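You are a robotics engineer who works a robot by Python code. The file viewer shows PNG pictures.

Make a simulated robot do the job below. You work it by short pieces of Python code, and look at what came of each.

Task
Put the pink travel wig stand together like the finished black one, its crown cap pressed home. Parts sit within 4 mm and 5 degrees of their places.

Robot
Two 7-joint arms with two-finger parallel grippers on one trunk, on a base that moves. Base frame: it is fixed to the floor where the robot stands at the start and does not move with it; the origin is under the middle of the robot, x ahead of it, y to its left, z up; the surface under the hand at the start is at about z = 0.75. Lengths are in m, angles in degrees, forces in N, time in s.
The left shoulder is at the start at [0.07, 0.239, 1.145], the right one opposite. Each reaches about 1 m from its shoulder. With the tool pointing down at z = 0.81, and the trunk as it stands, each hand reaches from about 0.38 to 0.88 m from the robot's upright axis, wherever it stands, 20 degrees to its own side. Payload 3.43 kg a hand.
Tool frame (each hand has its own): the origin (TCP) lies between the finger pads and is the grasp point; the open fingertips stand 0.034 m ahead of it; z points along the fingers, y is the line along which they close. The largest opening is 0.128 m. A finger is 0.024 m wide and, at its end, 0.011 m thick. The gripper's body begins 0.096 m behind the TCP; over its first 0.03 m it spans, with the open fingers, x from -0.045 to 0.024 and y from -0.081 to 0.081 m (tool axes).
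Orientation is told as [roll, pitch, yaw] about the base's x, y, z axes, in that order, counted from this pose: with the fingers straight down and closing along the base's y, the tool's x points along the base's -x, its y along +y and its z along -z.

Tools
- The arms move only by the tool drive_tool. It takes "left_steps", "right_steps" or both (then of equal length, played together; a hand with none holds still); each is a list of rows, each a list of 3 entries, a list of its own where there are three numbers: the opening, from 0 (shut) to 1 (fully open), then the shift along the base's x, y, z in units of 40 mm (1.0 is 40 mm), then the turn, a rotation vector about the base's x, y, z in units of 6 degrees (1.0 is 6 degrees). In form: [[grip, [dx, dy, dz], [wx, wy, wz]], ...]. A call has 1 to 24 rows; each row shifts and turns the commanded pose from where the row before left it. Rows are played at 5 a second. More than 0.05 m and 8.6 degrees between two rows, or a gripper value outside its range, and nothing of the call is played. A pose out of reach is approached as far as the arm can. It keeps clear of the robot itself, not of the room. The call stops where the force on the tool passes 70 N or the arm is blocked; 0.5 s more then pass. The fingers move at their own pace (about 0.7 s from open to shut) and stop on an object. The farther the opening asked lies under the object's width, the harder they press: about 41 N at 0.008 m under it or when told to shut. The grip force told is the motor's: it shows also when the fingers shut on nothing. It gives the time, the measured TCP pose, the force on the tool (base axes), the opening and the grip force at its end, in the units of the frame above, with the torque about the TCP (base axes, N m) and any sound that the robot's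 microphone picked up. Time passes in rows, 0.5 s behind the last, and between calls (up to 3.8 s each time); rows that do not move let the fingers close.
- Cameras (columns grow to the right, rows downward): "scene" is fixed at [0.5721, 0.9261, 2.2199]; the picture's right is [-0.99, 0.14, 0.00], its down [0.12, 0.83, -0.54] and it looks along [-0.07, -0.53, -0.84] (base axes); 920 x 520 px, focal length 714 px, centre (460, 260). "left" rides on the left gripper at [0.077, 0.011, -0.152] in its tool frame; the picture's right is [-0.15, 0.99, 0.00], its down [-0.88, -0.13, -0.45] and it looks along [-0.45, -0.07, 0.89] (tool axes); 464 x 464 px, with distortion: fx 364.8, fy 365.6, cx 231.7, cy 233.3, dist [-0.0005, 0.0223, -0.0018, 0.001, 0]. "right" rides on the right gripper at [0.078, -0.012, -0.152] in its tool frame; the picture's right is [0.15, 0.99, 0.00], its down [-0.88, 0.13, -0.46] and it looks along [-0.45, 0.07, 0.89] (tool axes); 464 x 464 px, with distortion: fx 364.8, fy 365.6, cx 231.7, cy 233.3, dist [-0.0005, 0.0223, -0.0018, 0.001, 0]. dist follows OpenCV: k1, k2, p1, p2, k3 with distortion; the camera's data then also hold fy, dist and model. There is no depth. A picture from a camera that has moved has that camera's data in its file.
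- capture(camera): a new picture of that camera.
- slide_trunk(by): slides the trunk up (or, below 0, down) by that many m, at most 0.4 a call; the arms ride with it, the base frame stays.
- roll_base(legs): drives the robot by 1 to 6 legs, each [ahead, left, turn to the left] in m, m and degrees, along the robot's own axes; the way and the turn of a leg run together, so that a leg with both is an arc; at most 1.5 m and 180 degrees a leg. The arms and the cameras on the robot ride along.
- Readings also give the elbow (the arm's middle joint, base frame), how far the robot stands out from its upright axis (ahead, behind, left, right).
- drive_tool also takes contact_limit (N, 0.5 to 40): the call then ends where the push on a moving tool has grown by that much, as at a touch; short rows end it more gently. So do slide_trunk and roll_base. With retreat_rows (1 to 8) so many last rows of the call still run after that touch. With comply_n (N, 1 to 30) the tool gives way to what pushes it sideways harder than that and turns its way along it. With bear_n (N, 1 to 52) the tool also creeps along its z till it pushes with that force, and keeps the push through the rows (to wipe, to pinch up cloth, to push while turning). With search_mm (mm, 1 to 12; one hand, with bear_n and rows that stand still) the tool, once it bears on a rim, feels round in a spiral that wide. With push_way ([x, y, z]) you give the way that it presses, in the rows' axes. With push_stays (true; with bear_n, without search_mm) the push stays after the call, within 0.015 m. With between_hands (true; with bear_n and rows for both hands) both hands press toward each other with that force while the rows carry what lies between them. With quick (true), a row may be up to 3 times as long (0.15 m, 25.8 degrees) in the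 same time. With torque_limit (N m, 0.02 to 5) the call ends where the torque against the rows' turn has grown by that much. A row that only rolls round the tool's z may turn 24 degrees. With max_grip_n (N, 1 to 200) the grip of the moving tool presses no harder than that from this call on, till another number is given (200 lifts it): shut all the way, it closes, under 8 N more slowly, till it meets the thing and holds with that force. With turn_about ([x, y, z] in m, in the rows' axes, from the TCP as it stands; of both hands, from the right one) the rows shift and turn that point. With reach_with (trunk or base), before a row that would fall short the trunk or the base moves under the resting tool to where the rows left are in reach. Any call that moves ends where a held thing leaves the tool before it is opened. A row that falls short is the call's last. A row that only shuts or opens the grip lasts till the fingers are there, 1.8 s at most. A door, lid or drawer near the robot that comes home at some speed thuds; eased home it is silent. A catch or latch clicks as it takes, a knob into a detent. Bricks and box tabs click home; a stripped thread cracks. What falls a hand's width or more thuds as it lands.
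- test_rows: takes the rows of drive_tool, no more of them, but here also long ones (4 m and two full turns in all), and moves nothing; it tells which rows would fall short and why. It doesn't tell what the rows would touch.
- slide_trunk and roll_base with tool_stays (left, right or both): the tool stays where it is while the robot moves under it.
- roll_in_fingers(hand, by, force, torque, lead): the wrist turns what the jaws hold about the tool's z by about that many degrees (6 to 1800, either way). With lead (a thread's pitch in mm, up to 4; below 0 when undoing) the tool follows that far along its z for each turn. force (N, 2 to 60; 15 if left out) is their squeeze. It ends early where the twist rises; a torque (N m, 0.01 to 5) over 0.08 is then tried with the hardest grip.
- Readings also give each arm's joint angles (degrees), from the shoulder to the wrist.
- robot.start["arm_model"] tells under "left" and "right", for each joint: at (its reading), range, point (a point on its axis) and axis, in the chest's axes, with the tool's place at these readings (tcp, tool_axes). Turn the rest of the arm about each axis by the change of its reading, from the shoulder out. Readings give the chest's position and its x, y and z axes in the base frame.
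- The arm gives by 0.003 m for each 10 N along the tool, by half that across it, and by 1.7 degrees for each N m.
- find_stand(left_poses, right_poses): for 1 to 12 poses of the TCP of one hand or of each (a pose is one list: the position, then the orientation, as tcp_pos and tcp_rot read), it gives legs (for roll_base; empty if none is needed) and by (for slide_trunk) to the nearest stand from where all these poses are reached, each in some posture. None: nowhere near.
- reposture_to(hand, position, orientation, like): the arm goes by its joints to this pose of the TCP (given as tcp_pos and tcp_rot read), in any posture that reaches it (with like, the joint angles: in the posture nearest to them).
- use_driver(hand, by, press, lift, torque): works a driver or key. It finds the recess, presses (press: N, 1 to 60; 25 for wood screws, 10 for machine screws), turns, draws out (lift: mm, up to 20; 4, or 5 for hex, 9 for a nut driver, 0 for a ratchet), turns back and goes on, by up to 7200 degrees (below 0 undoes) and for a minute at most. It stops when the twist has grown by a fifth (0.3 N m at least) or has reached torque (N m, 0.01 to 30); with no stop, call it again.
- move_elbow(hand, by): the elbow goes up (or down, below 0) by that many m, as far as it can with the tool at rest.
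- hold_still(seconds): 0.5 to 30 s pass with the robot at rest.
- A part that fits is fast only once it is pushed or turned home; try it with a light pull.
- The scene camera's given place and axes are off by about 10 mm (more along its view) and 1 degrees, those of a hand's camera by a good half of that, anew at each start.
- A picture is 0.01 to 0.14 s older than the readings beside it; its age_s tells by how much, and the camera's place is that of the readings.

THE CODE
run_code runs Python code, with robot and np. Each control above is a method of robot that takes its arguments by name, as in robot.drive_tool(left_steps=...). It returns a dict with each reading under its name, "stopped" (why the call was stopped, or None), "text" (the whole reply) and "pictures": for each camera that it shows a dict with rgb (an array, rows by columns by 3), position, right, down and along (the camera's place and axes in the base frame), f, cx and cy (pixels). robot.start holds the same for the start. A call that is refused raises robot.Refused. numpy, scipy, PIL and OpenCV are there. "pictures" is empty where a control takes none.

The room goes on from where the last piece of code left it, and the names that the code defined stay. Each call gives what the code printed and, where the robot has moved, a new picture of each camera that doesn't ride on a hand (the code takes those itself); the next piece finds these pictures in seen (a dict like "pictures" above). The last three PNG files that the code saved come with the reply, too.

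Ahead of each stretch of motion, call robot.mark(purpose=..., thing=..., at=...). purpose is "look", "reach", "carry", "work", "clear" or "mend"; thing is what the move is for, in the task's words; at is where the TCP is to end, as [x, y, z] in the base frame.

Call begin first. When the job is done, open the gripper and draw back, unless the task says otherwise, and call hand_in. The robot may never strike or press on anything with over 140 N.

Request:
begin()

```text
The code runs in /workdir/runs/start0.
time: 0.0
left_tcp_pos: [0.4915, 0.178, 1.0092]
left_tcp_rot: [-0.1, 0.0, 0.1]
left_ft_force: [0.1, -0.2, 0.5]
left_torque: [0.0, -0.01, 0.01]
left_grip_width: 0.1281
left_grasp_force: 0.0
left_joint angles: [100.0, 42.1, -84.9, 122.2, 102.4, -95.9, 81.1]
left_elbow: [0.4045, 0.5039, 1.2031]
right_tcp_pos: [0.3381, -0.1305, 1.0944]
right_tcp_rot: [0.0, 0.0, 0.1]
right_ft_force: [-0.4, 0.3, 1.2]
right_torque: [-0.04, 0.02, 0.0]
right_grip_width: 0.1279
right_grasp_force: 0.1
right_joint angles: [169.9, 14.2, -144.4, 138.8, -25.5, 43.8, -126.8]
right_elbow: [0.1685, -0.3252, 1.5506]
trunk travel left (down, up): [-0.625, 0.315]
robot x, y, heading: [0.0022, 0.0021, -0.0]
stands out: [0.536, 0.299, 0.575, 0.406]
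chest position: [0.0033, 0.0008, 1.1445]
chest axes: [[1.0, 0.0, -0.0031], [0.0, 1.0, -0.0006], [0.0031, 0.0006, 1.0]]
at 0 s; pictures: scene
```

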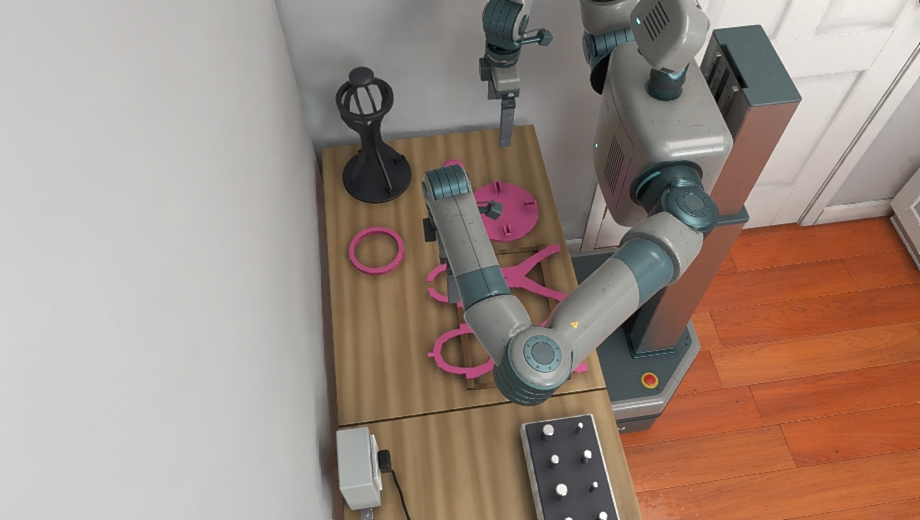

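```python
from PIL import Image
import cv2
print(robot.start.keys())
pics={}
for c in ['scene','left','right']:
    r=robot.capture(camera=c)
    p=r['pictures'][c]; pics[c]=p
    print(c,{k:v for k,v in p.items() if k!='rgb'})
Image.fromarray(pics['scene']['rgb'][40:420,300:640]).resize((1020,1140),Image.LANCZOS).save('s.png')
for c in ['left','right']:
    Image.fromarray(pics[c]['rgb']).resize((928,928),Image.LANCZOS).save(c+'.png')
print(robot.start['arm_model'])
```

```text
dict_keys(['stopped', 'text', 'time', 'left_tcp_pos', 'left_tcp_rot', 'left_ft_force', 'left_torque', 'left_grip_width', 'left_grasp_force', 'left_joint angles', 'left_elbow', 'right_tcp_pos', 'right_tcp_rot', 'right_ft_force', 'right_torque', 'right_grip_width', 'right_grasp_force', 'right_joint angles', 'right_elbow', 'trunk travel left (down, up)', 'robot x, y, heading', 'stands out', 'chest position', 'chest axes', 'pictures', 'arm_model'])
scene {'position': array([0.5721, 0.9261, 2.2199]), 'right': array([-0.9906,  0.1368,  0.    ]), 'down': array([ 0.1151,  0.8337, -0.54  ]), 'along': array([-0.0739, -0.5349, -0.8417]), 'f': 714.3, 'cx': 460.0, 'cy': 260.0, 'age_s': 0.064}
left {'position': array([0.4139, 0.1896, 1.1626]), 'right': array([ 0.1437,  0.9896, -0.0012]), 'down': array([ 0.8814, -0.1275,  0.4549]), 'along': array([ 0.4501, -0.0664, -0.8905]), 'f': 364.8, 'cx': 231.7, 'cy': 233.3, 'fy': 365.6, 'dist': array([-0.0005,  0.0223, -0.0018,  0.001 ,  0.    ]), 'model': 'radial', 'age_s': 0.049}
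right {'position': array([ 0.259 , -0.1411,  1.2474]), 'right': array([-0.1462,  0.9893,  0.0011]), 'down': array([0.8805, 0.1296, 0.456 ]), 'along': array([ 0.4509,  0.0676, -0.89  ]), 'f': 364.8, 'cx': 231.7, 'cy': 233.3, 'fy': 365.6, 'dist': array([-0.0005,  0.0223, -0.0018,  0.001 ,  0.    ]), 'model': 'radial', 'age_s': 0.031}
{'left': {'at': [99.96, 42.13, -84.93, 122.17, 102.44, -95.89, 81.08], 'range': [[-66.0, 170.0], [-23.0, 147.0], [-147.0, 147.0], [2.0, 144.0], [-164.0, 164.0], [-115.0, 115.0], [-172.0, 172.0]], 'point': [[0.0665, 0.1626, 0.0007], [0.0665, 0.2388, 0.0007], [0.1603, 0.325, 0.0175], [0.4002, 0.502, 0.0634], [0.4482, 0.4019, 0.0817], [0.4837, 0.177, 0.1053], [0.484, 0.177, 0.0503]], 'axis': [[0.0, -1.0, -0.0006], [-0.1759, -0.0006, 0.9844], [-0.73, -0.6708, -0.1309], [0.2337, -0.065, -0.9701], [-0.155, 0.9825, -0.1032], [-0.9877, -0.1563, -0.0053], [-0.0053, -0.0003, 1.0]], 'slides': [False, False, False, False, False, False, False], 'tcp': [0.4849, 0.1771, -0.1307], 'tool_axes': [[-1.0, -0.0014, -0.0053], [-0.0014, 1.0, 0.0002], [0.0053, 0.0003, -1.0]]}, 'right': {'at': [169.94, 14.17, -144.45, 138.8, -25.54, 43.83, -126.77], 'range': [[-66.0, 170.0], [-23.0, 147.0], [-147.0, 147.0], [2.0, 144.0], [-164.0, 164.0], [-115.0, 115.0], [-172.0, 172.0]], 'point': [[0.0665, -0.164, 0.0005], [0.0665, -0.2401, 0.0004], [0.0879, -0.2716, 0.1232], [0.1647, -0.3268, 0.4096], [0.2337, -0.2584, 0.3528], [0.3295, -0.1311, 0.1885], [0.3299, -0.131, 0.1335]], 'axis': [[0.0, -1.0, -0.0006], [0.9852, 0.0001, -0.1716], [0.1664, -0.2453, 0.9551], [-0.5387, 0.7887, 0.2964], [0.4188, 0.5559, -0.718], [-0.8012, 0.5983, -0.0041], [0.0062, 0.0015, -1.0]], 'slides': [False, False, False, False, False, False, False], 'tcp': [0.331, -0.1308, -0.0475], 'tool_axes': [[-1.0,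 -0.0003, -0.0062], [-0.0003, 1.0, 0.0015], [0.0062, 0.0015, -1.0]]}}
at 0 s; pictures: s.png, left.png, right.png
```

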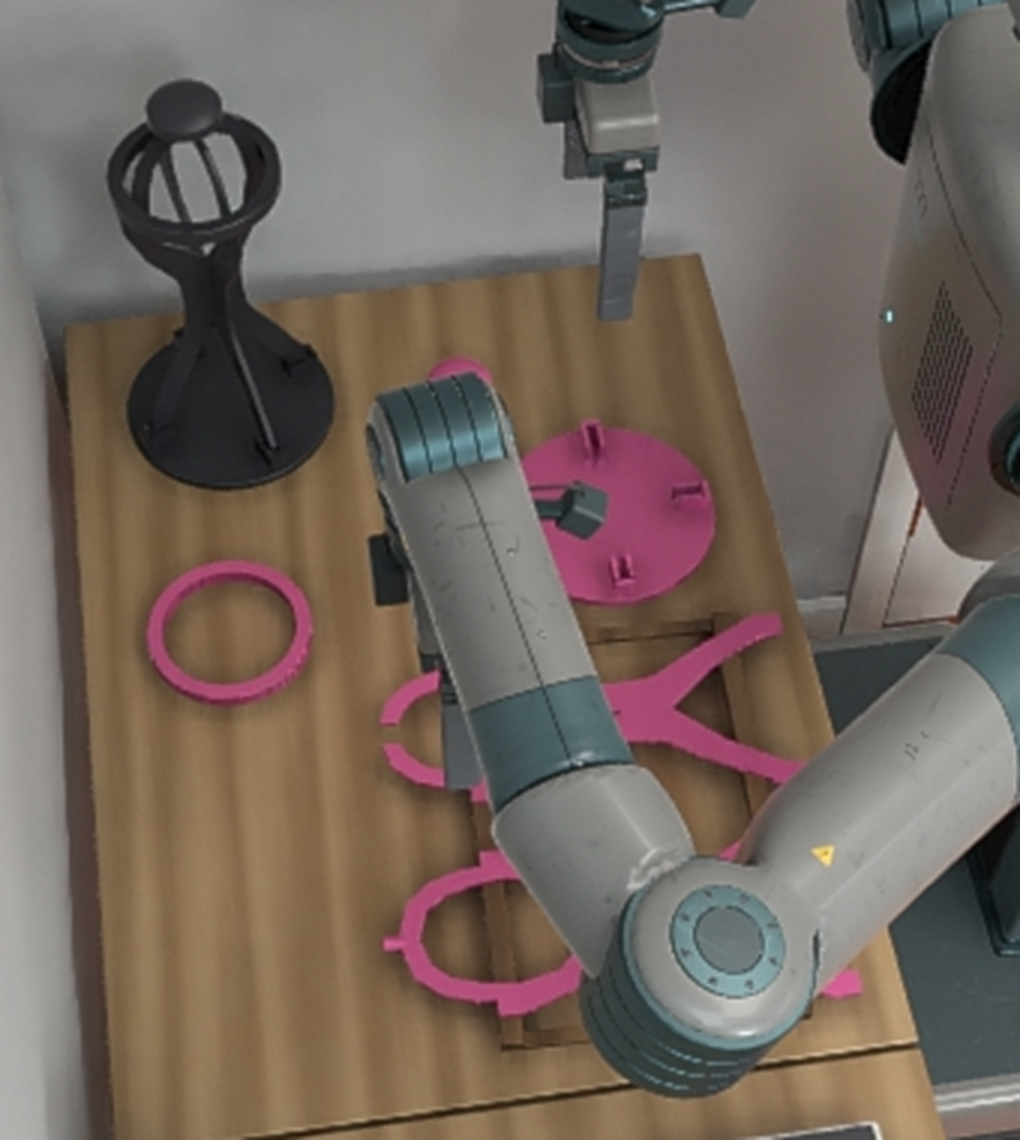

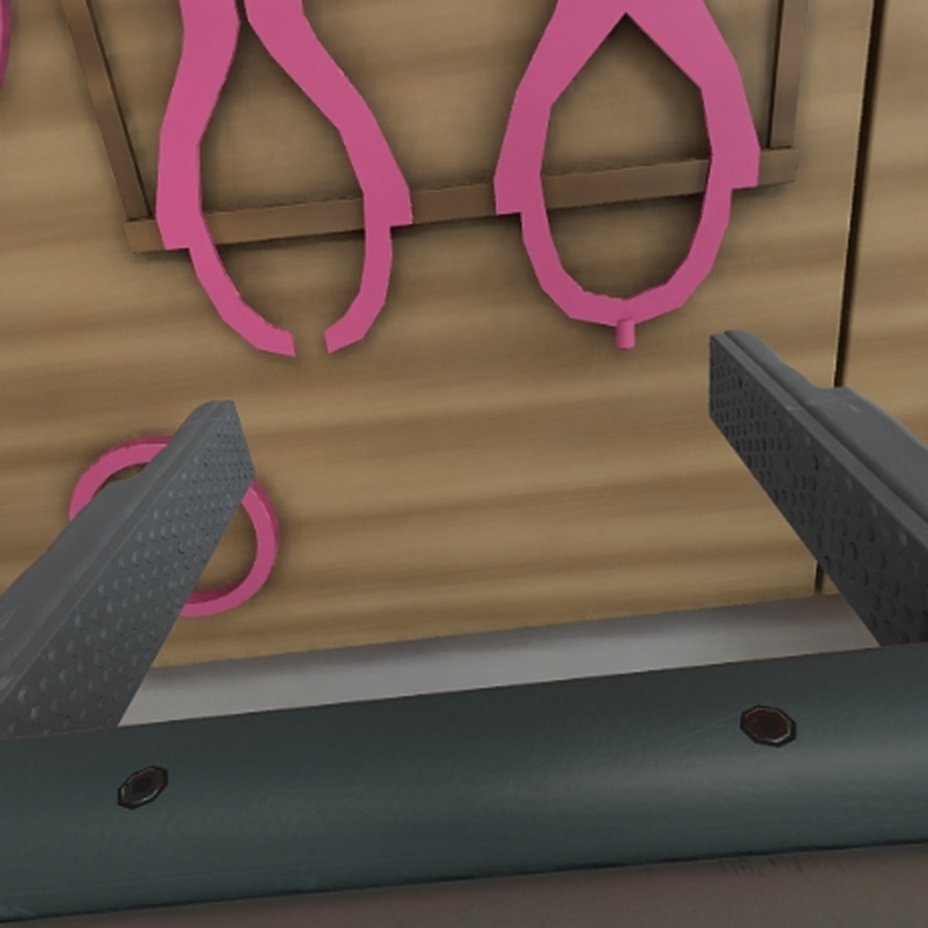

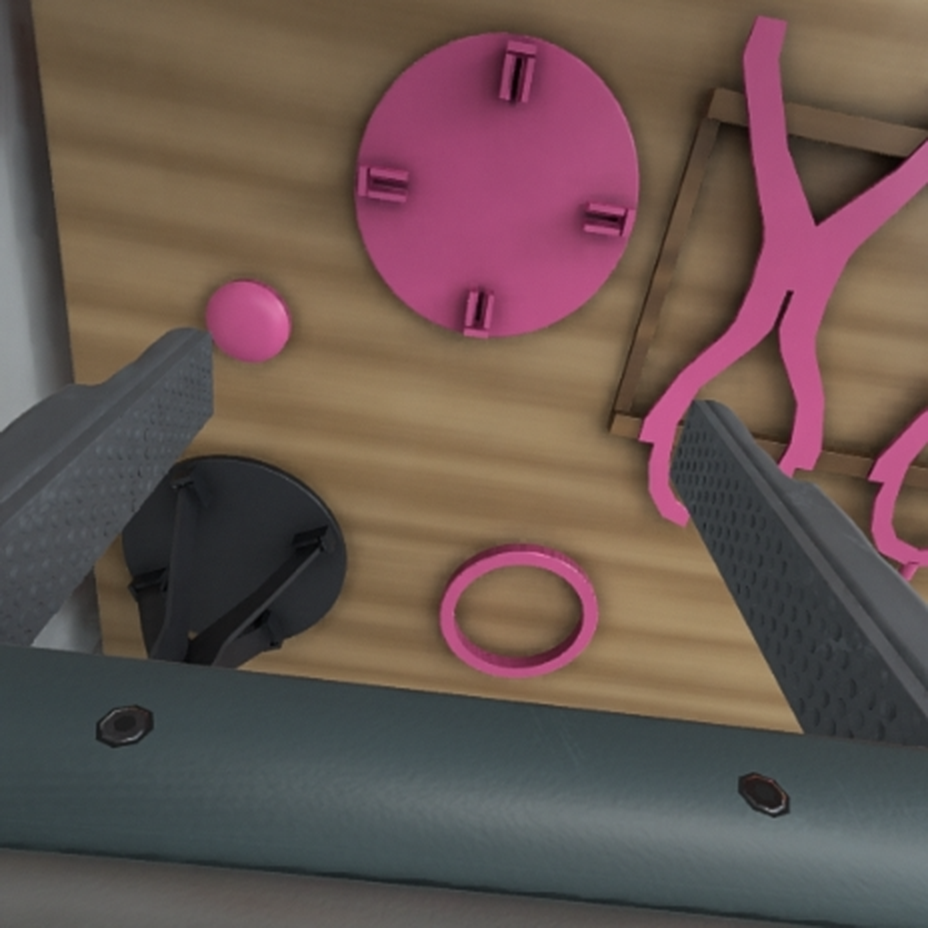

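```python
from scipy.spatial.transform import Rotation as Rot
from PIL import ImageDraw
def cap(c,n=6):
    acc=None
    for i in range(n):
        p=robot.capture(camera=c)['pictures'][c]
        a=p['rgb'].astype(float)
        acc=a if acc is None else acc+a
    p=dict(p); p['rgb']=(acc/n).round().clip(0,255).astype(np.uint8); p['rgbf']=acc/n
    return p
def KD(p):
    K=np.array([[p['f'],0,p['cx']],[0,p.get('fy',p['f']),p['cy']],[0,0,1.]])
    return K,np.array(p.get('dist',np.zeros(5)),float)
def RC(p):
    R=np.array([p['right'],p['down'],p['along']],float)
    u,s,vt=np.linalg.svd(R); return u@vt
def proj(p,X):
    X=np.atleast_2d(np.array(X,float)); K,D=KD(p)
    Xc=(X-p['position'])@RC(p).T
    x=Xc[:,0]/Xc[:,2]; y=Xc[:,1]/Xc[:,2]; r2=x*x+y*y
    k=1+D[0]*r2+D[1]*r2*r2+D[4]*r2**3
    xd=x*k+2*D[2]*x*y+D[3]*(r2+2*x*x); yd=y*k+D[2]*(r2+2*y*y)+2*D[3]*x*y
    return np.c_[K[0,0]*xd+K[0,2],K[1,1]*yd+K[1,2]]
def ray(p,uv):
    K,D=KD(p); uv=np.atleast_2d(np.array(uv,float))
    n=cv2.undistortPoints(uv.reshape(-1,1,2),K,D).reshape(-1,2)
    d=np.c_[n,np.ones(len(n))]@RC(p)
    return d/np.linalg.norm(d,axis=1,keepdims=True)
def onz(p,uv,z):
    d=ray(p,uv); t=(z-p['position'][2])/d[:,2]
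    return p['position']+d*t[:,None]
def tri(obs):
    A=np.zeros((3,3));b=np.zeros(3)
    for p,uv in obs:
        d=ray(p,uv)[0]; M=np.eye(3)-np.outer(d,d); A+=M; b+=M@p['position']
    X=np.linalg.solve(A,b)
    return X,[np.round(proj(p,X)[0]-np.array(uv),1) for p,uv in obs]
def ortho(p,z,x0,x1,y0,y1,res=0.0005,grid=0.05):
    # picture: up = +x, left = +y
    xs=np.arange(x1,x0,-res); ys=np.arange(y1,y0,-res)
    Y,X=np.meshgrid(ys,xs)
    uv=proj(p,np.c_[X.ravel(),Y.ravel(),np.full(X.size,z)]).astype(np.float32)
    im=cv2.remap(p['rgb'],uv[:,0].reshape(X.shape),uv[:,1].reshape(X.shape),cv2.INTER_CUBIC)
    I=Image.fromarray(im); d=ImageDraw.Draw(I)
    if grid:
        for x in np.arange(np.ceil(x0/grid)*grid,x1,grid):
            r=(x1-x)/res; d.line([(0,r),(I.width,r)],fill=(0,255,255)); d.text((2,r),'%.2f'%x,fill=(255,255,255))
        for y in np.arange(np.ceil(y0/grid)*grid,y1,grid):
            c=(y1-y)/res; d.line([(c,0),(c,I.height)],fill=(0,255,255)); d.text((c+2,2),'%.2f'%y,fill=(255,255,255))
    return I
def crop(p,u0,v0,u1,v1,s=6,name=None,pts=None,gamma=1,tick=10):
    a=p['rgb'][v0:v1,u0:u1]
    if gamma!=1: a=(255*(a/255.)**gamma).astype(np.uint8)
    I=Image.fromarray(a).resize(((u1-u0)*s,(v1-v0)*s),Image.BICUBIC); d=ImageDraw.Draw(I)
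    for u in range(-(-u0//tick)*tick,u1,tick):
        x=(u-u0+.5)*s; d.line([(x,0),(x,6)],fill=(255,255,0)); d.text((x-8,8),str(u),fill=(255,255,0))
    for v in range(-(-v0//tick)*tick,v1,tick):
        y=(v-v0+.5)*s; d.line([(0,y),(6,y)],fill=(255,255,0)); d.text((8,y-5),str(v),fill=(255,255,0))
    if pts is not None:
        for u,v in pts:
            x=(u-u0+.5)*s;y=(v-v0+.5)*s; d.ellipse([x-1.5,y-1.5,x+1.5,y+1.5],fill=(0,255,0))
    if name: I.save(name)
    return I
S0=cap('scene',10);L0=cap('left',10);R0=cap('right',10)
crop(S0,325,55,425,215,7,'a.png',gamma=0.5)
ortho(R0,0.75,0.2,0.85,-0.4,0.35,0.0007).save('b.png')
ortho(L0,0.77,0.2,0.85,-0.2,0.55,0.0007).save('c.png')
print(robot.capture(camera='left')['text'])
```

```text
taken
at 0 s; pictures: a.png, b.png, c.png
```

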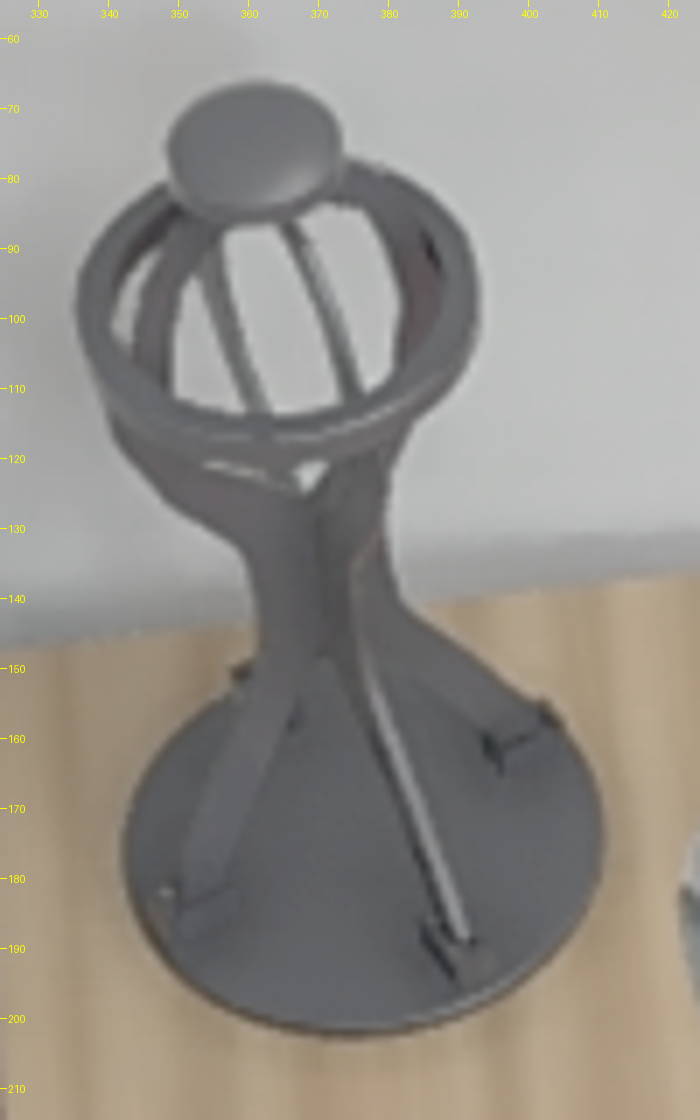

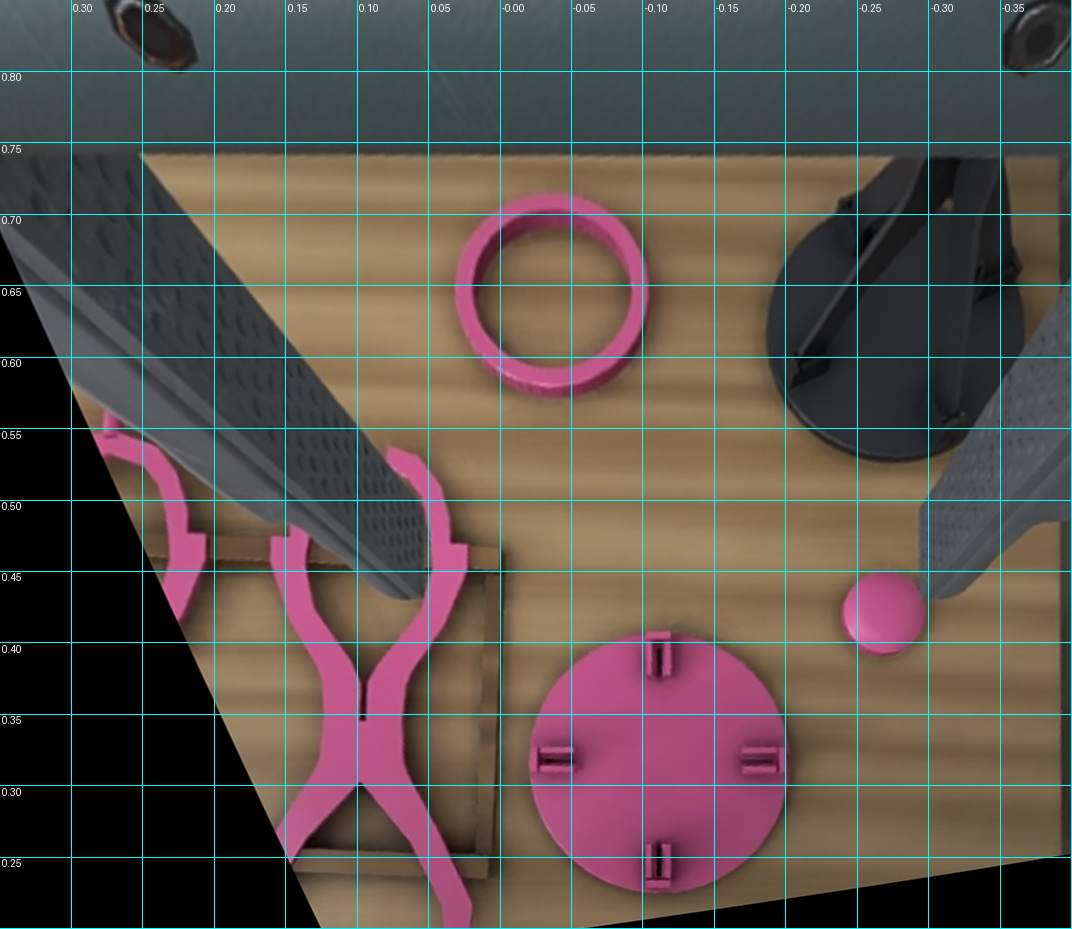

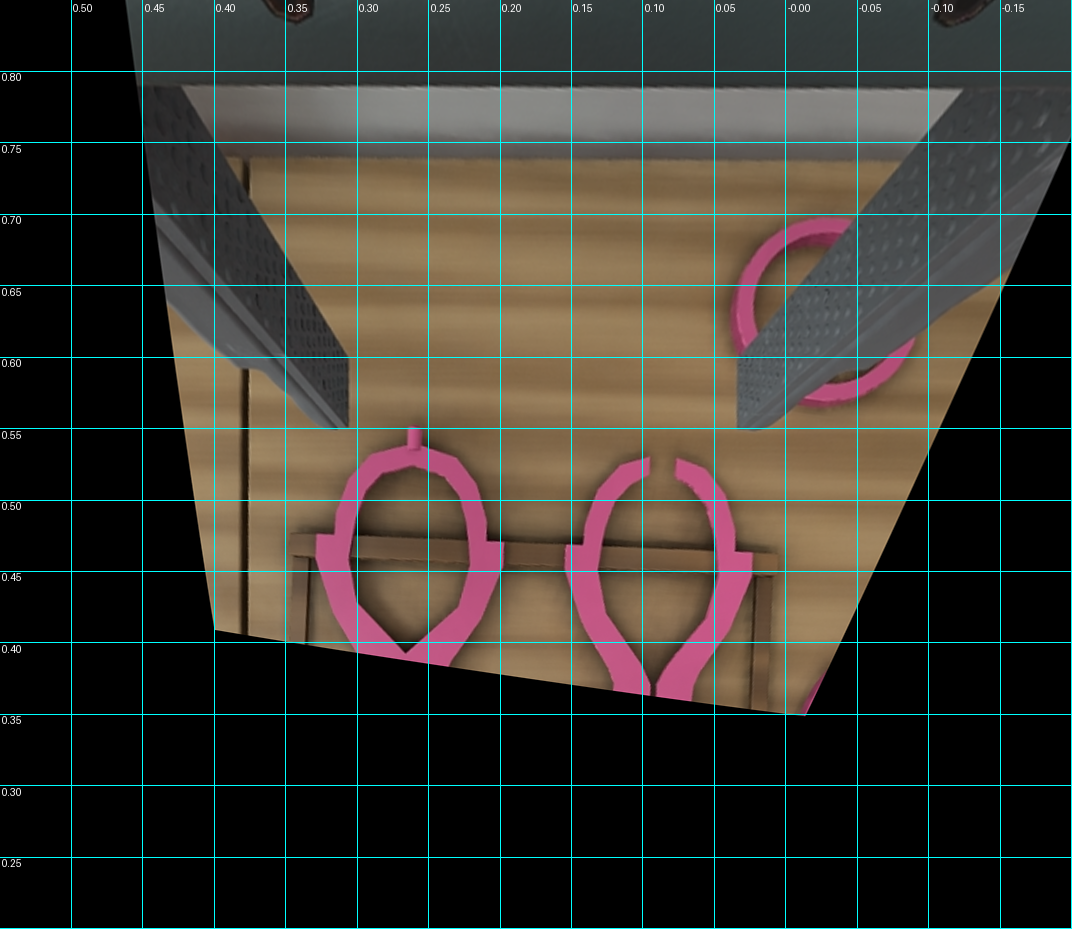

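```python
crop(S0,415,230,600,400,6,'a.png')
crop(R0,290,0,464,300,4,'b.png')
crop(L0,50,0,410,190,4,'c.png')
```

```text
at 0 s; pictures: a.png, b.png, c.png
```

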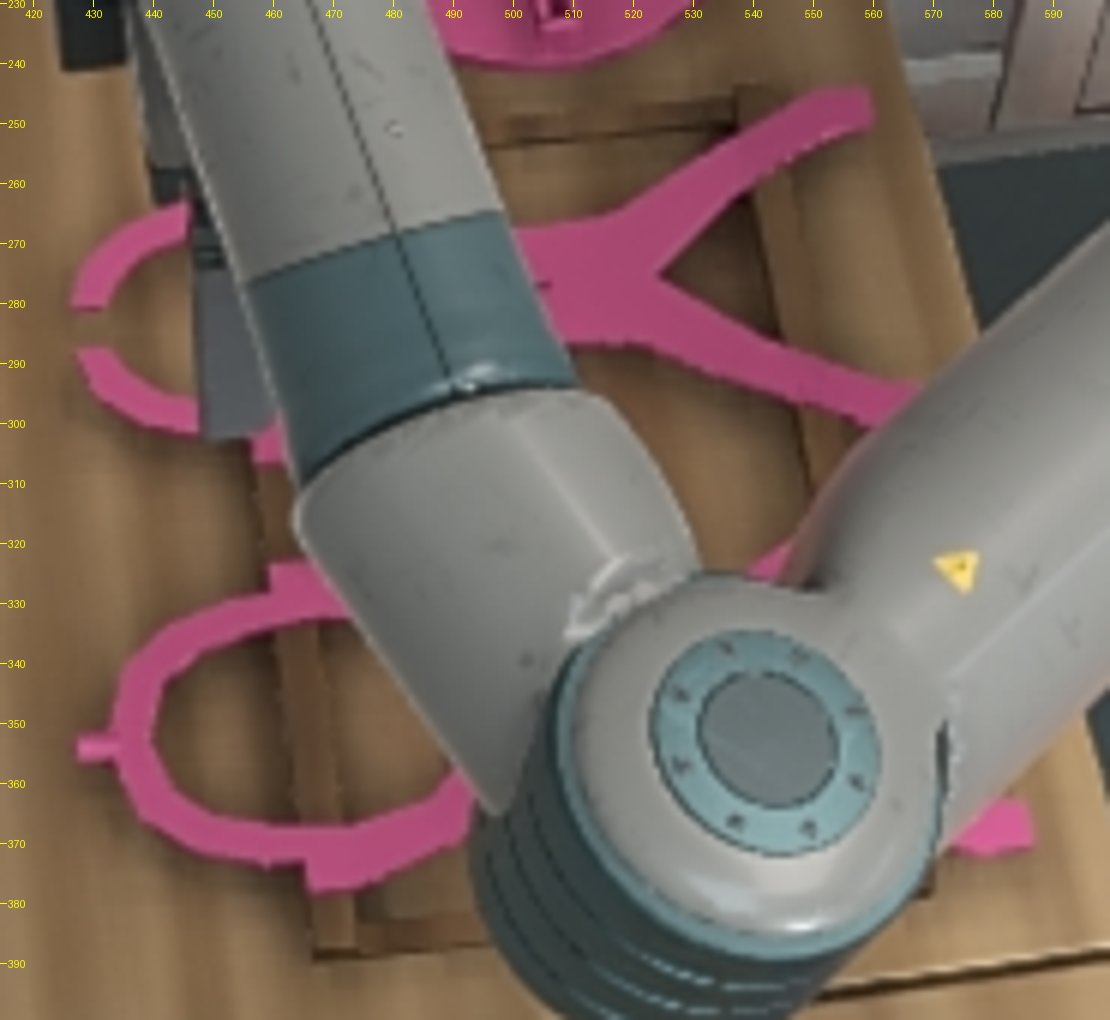

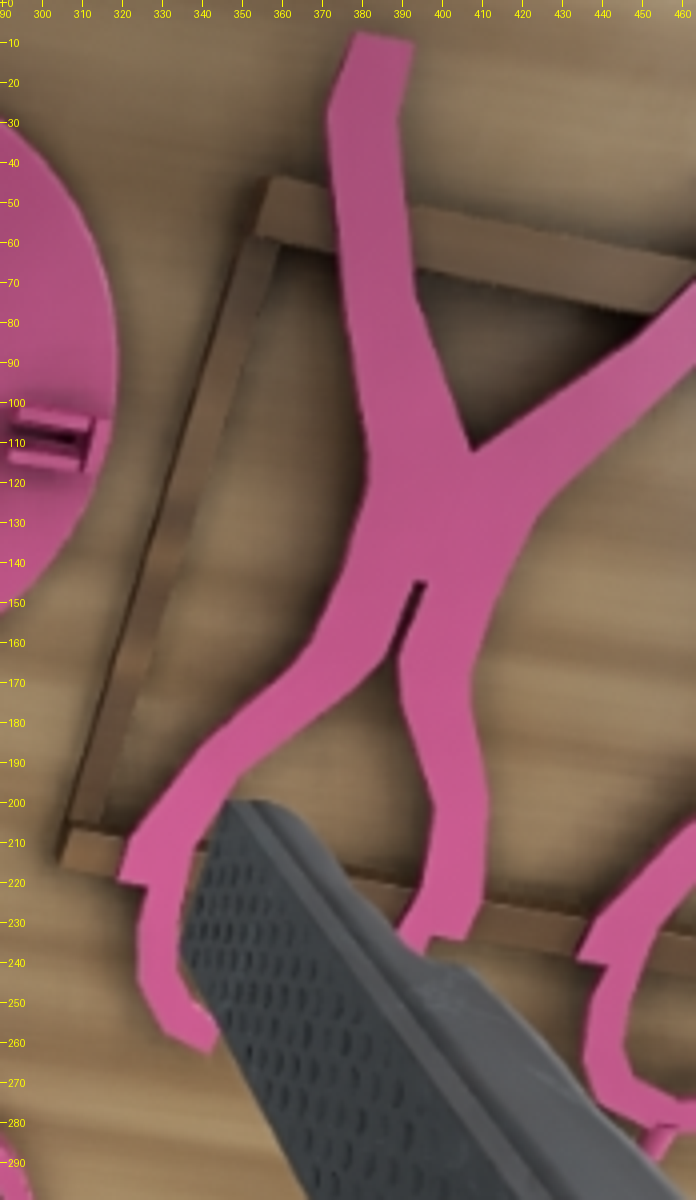

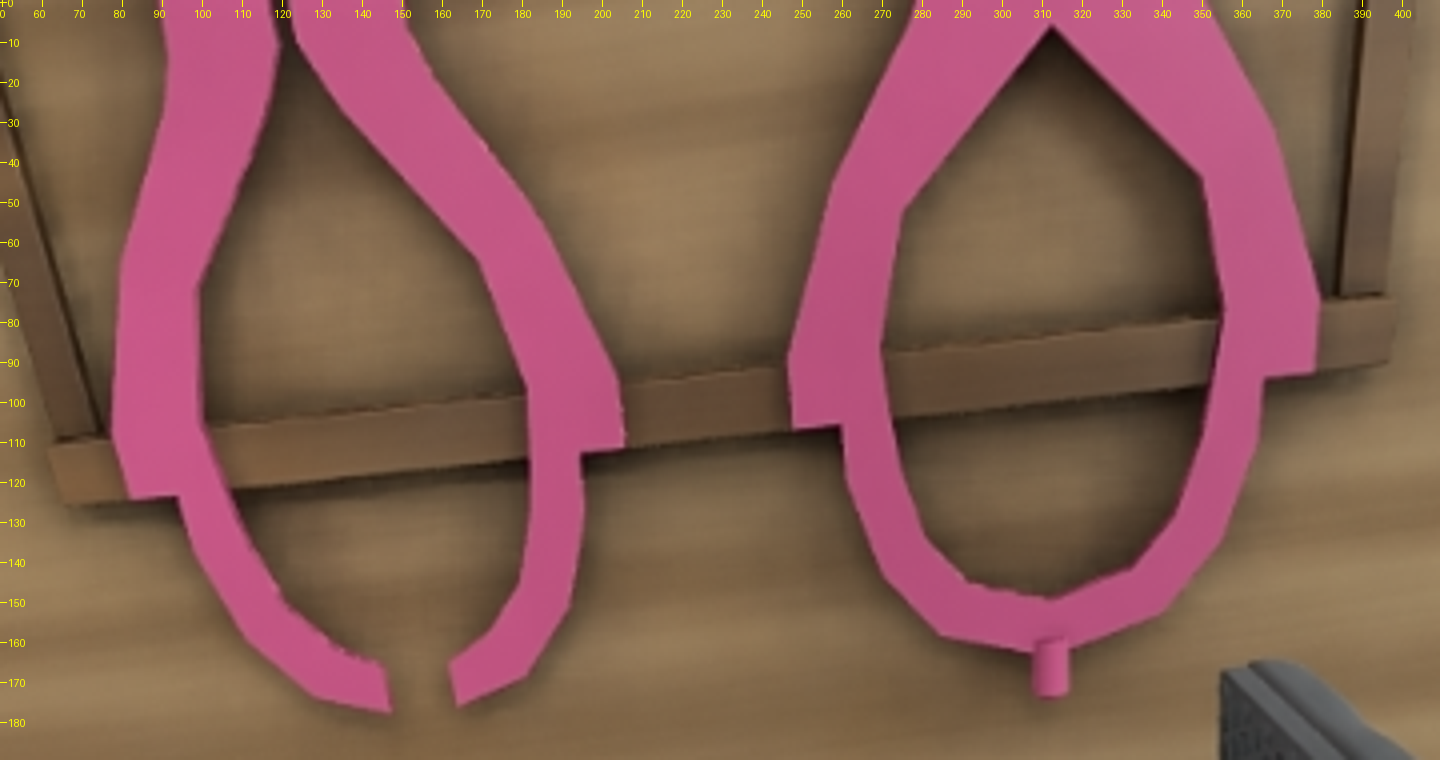

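```python
for n,o in dict(Ash1=[(R0,(319,219.5)),(L0,(82,124))],Ash2=[(R0,(405.5,234.5)),(L0,(205.5,111))],Atip=[(R0,(341.5,262.5)),(L0,(147,177.5))],Bsh=[(R0,(434,239.5)),(L0,(247.5,106.5))],rack=[(R0,(306,216)),(L0,(65,125.5))]).items():
    X,e=tri(o);print(n,X.round(4),e)
for n,o in dict(Ash2=[(R0,(405.5,234.5)),(S0,(456.5,306.5))],Atip=[(R0,(341.5,262.5)),(S0,(426.3,280.7))],Bsh=[(R0,(434,239.5)),(S0,(459.3,323.3))],crotch=[(R0,(407.5,112)),(S0,(524,275.3))],slot=[(R0,(394.3,144.5)),(S0,(506.3,276.7))],foot=[(R0,(378.7,7)),(S0,(558.7,243.5))]).items():
    X,e=tri(o);print(n,X.round(4),e)
crop(R0,170,5,330,180,6,'a.png')
crop(R0,90,125,160,195,10,'b.png')
crop(S0,335,145,550,285,6,'c.png')
```

```text
Ash1 [0.4643 0.0195 0.7608] [array([ 0. , -0.1]), array([-0. ,  0.1])]
Ash2 [0.4696 0.1532 0.7619] [array([-0.1,  0.1]), array([ 0.1, -0.2])]
Atip [0.5322 0.0735 0.7597] [array([-0.1,  0.1]), array([ 0. , -0.2])]
Bsh [0.4712 0.1975 0.7631] [array([-0.2,  0.2]), array([ 0.1, -0.4])]
rack [ 4.632e-01 -1.000e-04  7.582e-01] [array([-0.1,  0.2]), array([ 0. , -0.3])]
Ash2 [0.4662 0.1394 0.7819] [array([-2.5,  3.2]), array([2.3, 0.8])]
Atip [0.5266 0.062  0.7807] [array([-2.7,  3.4]), array([2.5, 1.2])]
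Bsh [0.4667 0.1829 0.7824] [array([-2.1,  2.5]), array([1.9, 0.6])]
crotch [0.3011 0.0791 0.7875] [array([-1.1,  1.7]), array([0.9, 0.1])]
slot [0.3419 0.0772 0.7866] [array([-1.5,  2.3]), array([1.3, 0.2])]
foot [0.2039 0.0066 0.7955] [array([-0.8,  1.7]), array([ 0.7, -0.1])]
at 0 s; pictures: a.png, b.png, c.png
```

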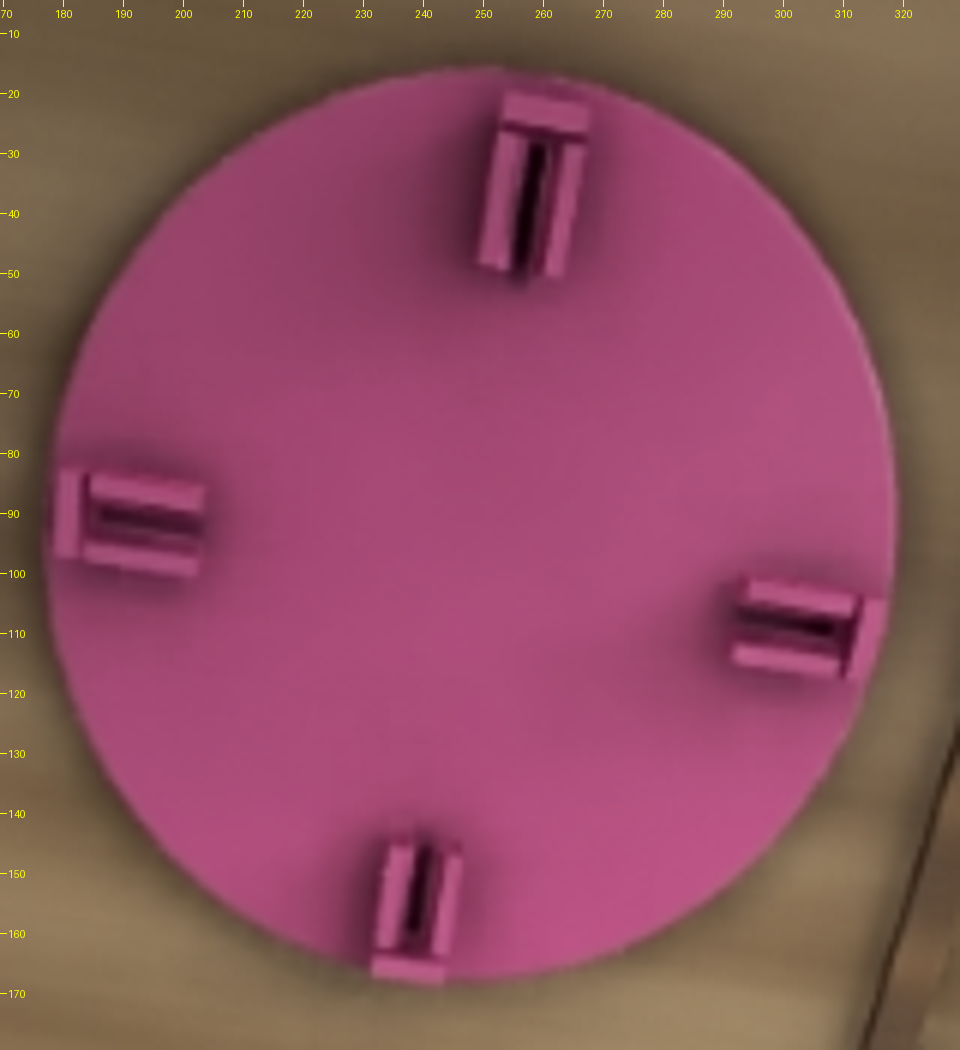

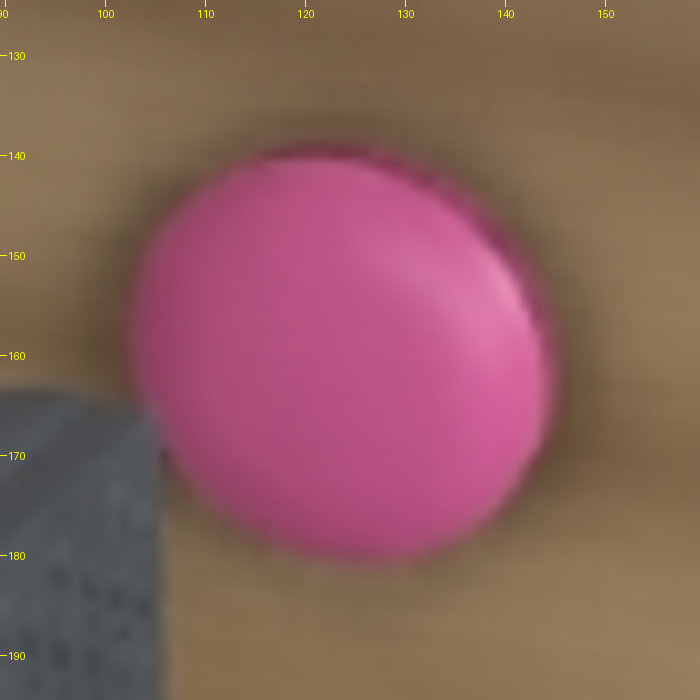

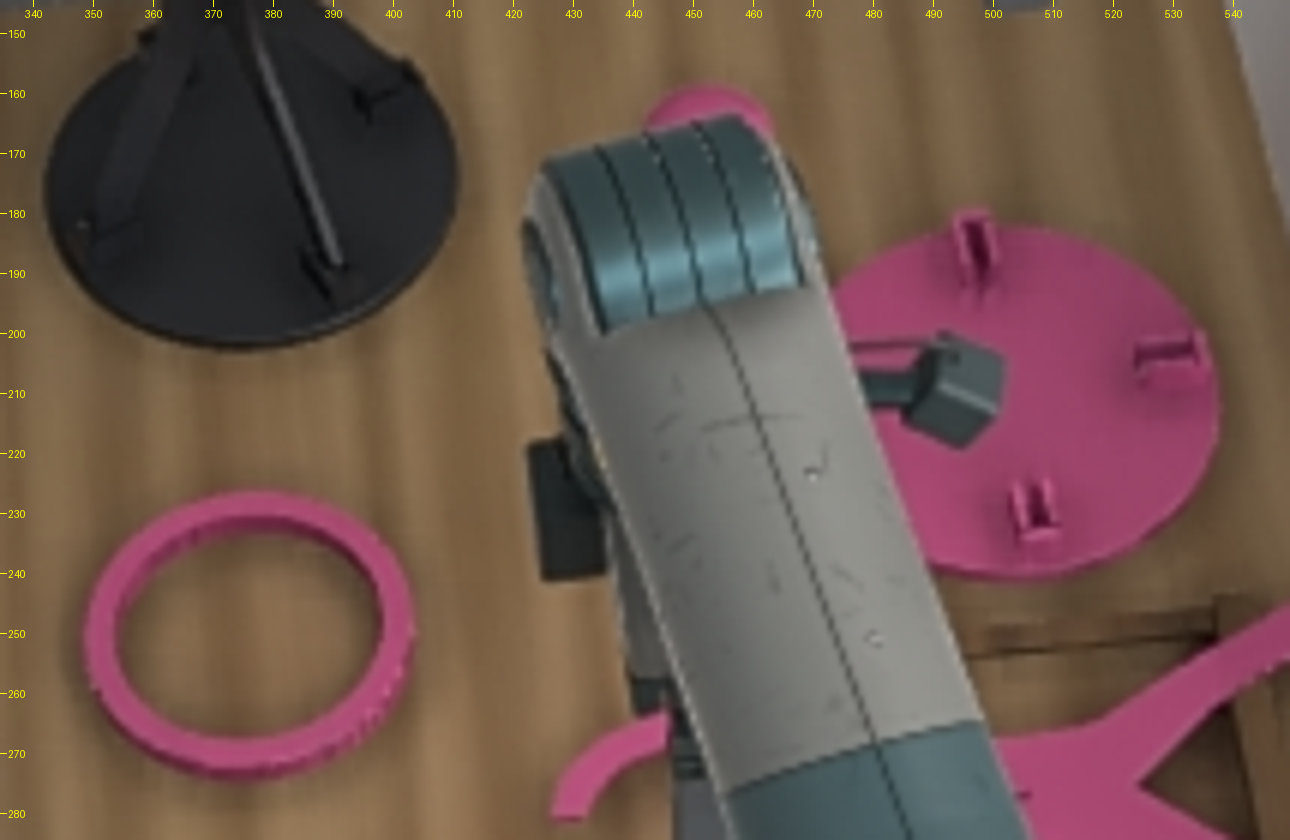

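```python
RB=np.diag([-1.,1,-1])
def toolR(rot): return Rot.from_euler('xyz',rot,degrees=True).as_matrix()@RB
def rotOf(R): return Rot.from_matrix(R@RB.T).as_euler('xyz',degrees=True)
st=robot.start
ims=[]
for h,p in (('left',L0),('right',R0)):
    T=np.array(st[h+'_tcp_pos']);R=toolR(st[h+'_tcp_rot'])
    p['T']=T;p['R']=R;p['hand']=h
    print(h,(p['position']-T)@R, RC(p)@R)
    pts=np.array([[x,y,z] for x in(-.012,.012) for y in(-.064,.064,-.075,.075) for z in (.034,0.017,0,-.017,-.034)])
    uv=proj(p,T+pts@R.T)
    crop(p,0,140,464,400,3,h+'.png',pts=uv,gamma=0.7,tick=20)
print('floor/wall',onz(S0,[(575,250),(700,237),(900,213)],0))
print('table corners',onz(S0,[(322,149),(533,125),(339,426),(606,388)],0.75))
print(st['text'])
```

```text
left [ 0.07757964  0.01146767 -0.15342025] [[-1.45448874e-01  9.89365612e-01 -5.58164014e-04]
 [-8.81134394e-01 -1.29794086e-01 -4.54703942e-01]
 [-4.49940891e-01 -6.56443590e-02  8.90642472e-01]]
right [ 0.07911838 -0.01046193 -0.153     ] [[ 0.14445496  0.98951077 -0.00109256]
 [-0.88073225  0.12807134 -0.45596977]
 [-0.45104708  0.06682935  0.88999459]]
floor/wall [[-0.05328649 -0.46999777  0.        ]
 [-0.53325293 -0.46304546  0.        ]
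 [-1.33259274 -0.46599029  0.        ]]
table corners [[ 0.76531058 -0.41413249  0.75      ]
 [ 0.18081452 -0.4223885   0.75      ]
 [ 0.75549714  0.37238744  0.75      ]
 [ 0.17153623  0.36604888  0.75      ]]
time: 0.0
left_tcp_pos: [0.4915, 0.178, 1.0092]
left_tcp_rot: [-0.1, 0.0, 0.1]
left_ft_force: [0.1, -0.2, 0.5]
left_torque: [0.0, -0.01, 0.01]
left_grip_width: 0.1281
left_grasp_force: 0.0
left_joint angles: [100.0, 42.1, -84.9, 122.2, 102.4, -95.9, 81.1]
left_elbow: [0.4045, 0.5039, 1.2031]
right_tcp_pos: [0.3381, -0.1305, 1.0944]
right_tcp_rot: [0.0, 0.0, 0.1]
right_ft_force: [-0.4, 0.3, 1.2]
right_torque: [-0.04, 0.02, 0.0]
right_grip_width: 0.1279
right_grasp_force: 0.1
right_joint angles: [169.9, 14.2, -144.4, 138.8, -25.5, 43.8, -126.8]
right_elbow: [0.1685, -0.3252, 1.5506]
trunk travel left (down, up): [-0.625, 0.315]
robot x, y, heading: [0.0022, 0.0021, -0.0]
stands out: [0.536, 0.299, 0.575, 0.406]
chest position: [0.0033, 0.0008, 1.1445]
chest axes: [[1.0, 0.0, -0.0031], [0.0, 1.0, -0.0006], [0.0031, 0.0006, 1.0]]
at 0 s; pictures: left.png, right.png
```

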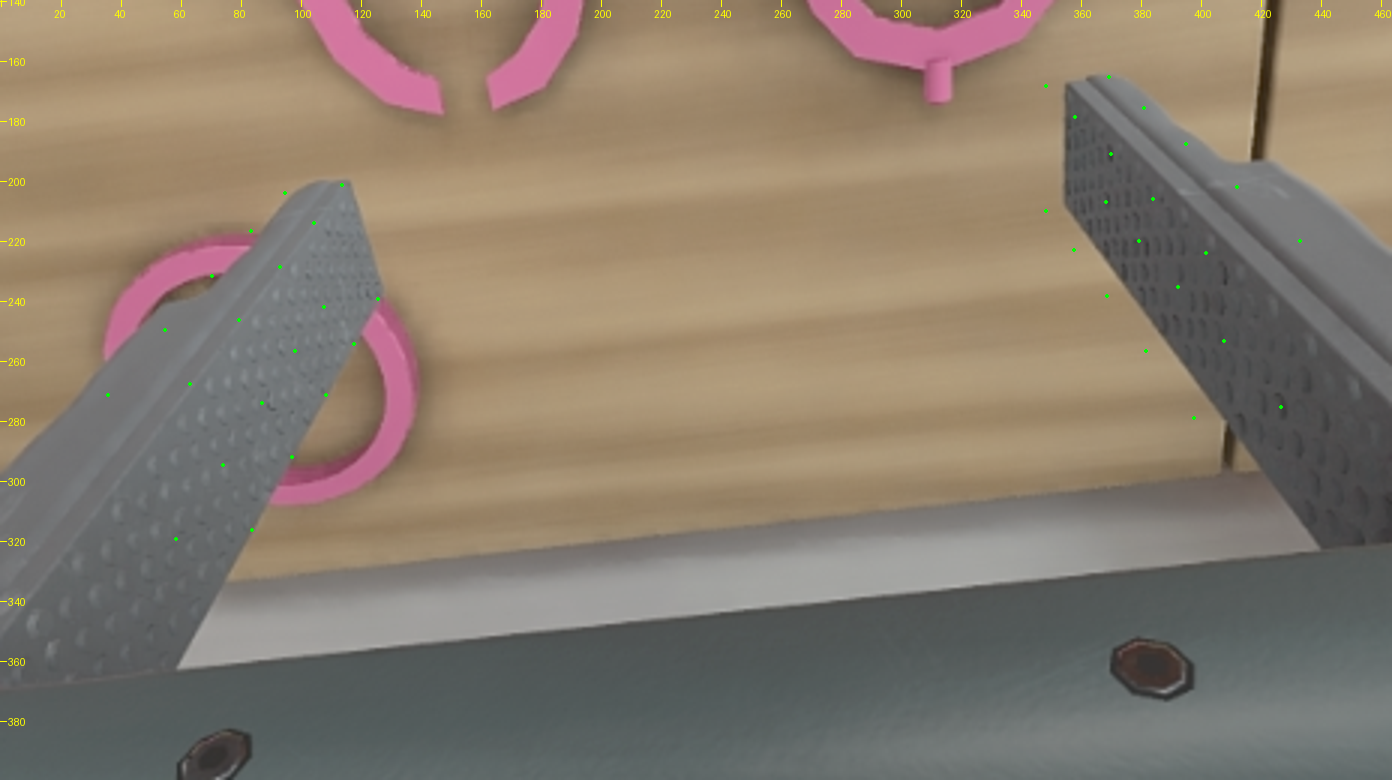

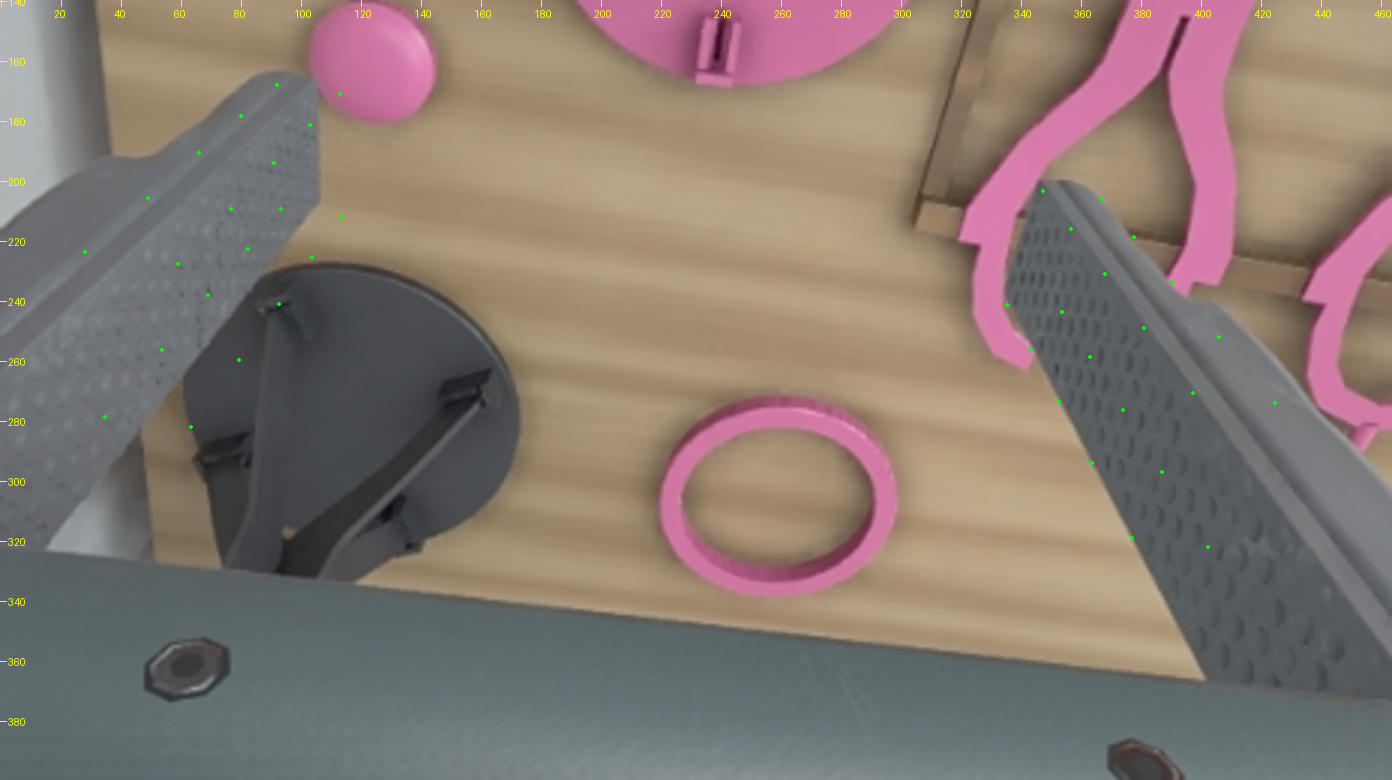

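```python
from scipy.optimize import least_squares
AM=robot.start['arm_model']
def fk(q,h='left'):
    m=AM[h];R=np.eye(3);t=np.zeros(3);pts=[]
    for i in range(7):
        a=np.array(m['axis'][i]);a=a/np.linalg.norm(a);p=np.array(m['point'][i])
        pts.append(R@p+t)
        Ri=Rot.from_rotvec(a*np.radians(q[i]-m['at'][i])).as_matrix()
        t=R@(p-Ri@p)+t;R=R@Ri
    return R@np.array(m['tcp'])+t,R@np.array(m['tool_axes']).T,np.array(pts)
lo,hi=np.array(AM['left']['range']).T
def Rz(a): return Rot.from_euler('z',a,degrees=True).as_matrix()
def Ry(a): return Rot.from_euler('y',a,degrees=True).as_matrix()
def Rx(a): return Rot.from_euler('x',a,degrees=True).as_matrix()
def ik(P,R,base,q0,cz=1.1445):
    Rb=Rz(base[2]);Pc=Rb.T@(np.array(P)-[base[0],base[1],cz]);Rc=Rb.T@R
    def f(q):
        p,r,_=fk(q)
        return np.r_[(p-Pc)*1000,Rot.from_matrix(r@Rc.T).as_rotvec()*300,(q-q0)*0.02,((2*q-lo-hi)/(hi-lo))**3*0.3]
    s=least_squares(f,np.clip(q0,lo+.1,hi-.1),bounds=(lo,hi),max_nfev=60)
    return s.x,np.linalg.norm(s.fun[:6]),fk(s.x)[2]@Rb.T+[base[0],base[1],cz]
def follow(way,base,q):
    for (n0,P0,Ra),(n1,P1,Rb_) in zip(way[:-1],way[1:]):
        w=Rot.from_matrix(Rb_@Ra.T).as_rotvec();em=0
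        for s in np.linspace(0,1,7)[1:]:
            q,e,pts=ik(np.array(P0)*(1-s)+np.array(P1)*s,Rot.from_rotvec(w*s).as_matrix()@Ra,base,q);em=max(em,e)
        print('%-8s'%n1,q.round(0),'err %.1f'%em,'elbow',pts[3].round(2))
    return q
RA0=Rz(-2)@Ry(45)@RB; print(RA0[:,2])
RA1=Rz(180)@Ry(-90)@Ry(45)@RB; print(RA1[:,2])
RB0=Rz(-2)@Ry(18)@RB; RB1=Rz(-90)@Ry(-90)@Ry(18)@RB
for base in [(-0.19,0.07,-12)]:
  for sg in (1,-1):
    way=[('st',Rz(base[2])@np.array([0.4915,0.178,1.009])+[base[0],base[1],0],Rz(base[2])@RB),('pickA',(0.36,0.093,0.79),RA0),('liftA',(0.36,0.09,0.95),RA0),('midA',(0.34,0.0,0.98),RA0@Rz(90*sg)),('plA',(0.33,-0.11,0.915),RA1)]
    follow(way,base,np.array(AM['left']['at']))
print(onz(S0,[(612,403),(668,396),(700,345),(692,320)],0.25))
```

```text
[-0.70667603  0.02467767 -0.70710678]
[-7.07106781e-01  8.65956056e-17 -7.07106781e-01]
pickA    [  75.   24.  -94.   71.  119. -101.   57.] err 0.0 elbow [0.34 0.35 1.04]
liftA    [  89.   27.  -92.   78.  130. -108.   67.] err 0.0 elbow [0.35 0.37 1.14]
midA     [  83.   16.  -78.   74.  125. -113.  -11.] err 0.0 elbow [0.35 0.29 1.1 ]
plA      [  77.    2.  -74.   58.  114. -111. -103.] err 0.0 elbow [0.33 0.18 1.06]
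pickA    [  75.   24.  -94.   71.  119. -101.   57.] err 0.0 elbow [0.34 0.35 1.04]
liftA    [  89.   27.  -92.   78.  130. -108.   67.] err 0.0 elbow [0.35 0.37 1.14]
midA     [ 101.   15. -111.   74.  146.  -97.  152.] err 0.0 elbow [0.35 0.28 1.22]
plA      [  84.  -16. -147.    9.  164. -115.  172.] err 248.2 elbow [0.29 0.07 1.08]
[[ 0.02944603  0.2232009   0.25      ]
 [-0.13792795  0.2245879   0.25      ]
 [-0.2825195   0.07861261  0.25      ]
 [-0.28503796 -0.00765208  0.25      ]]
at 0 s; pictures: none, as the robot has not moved
```

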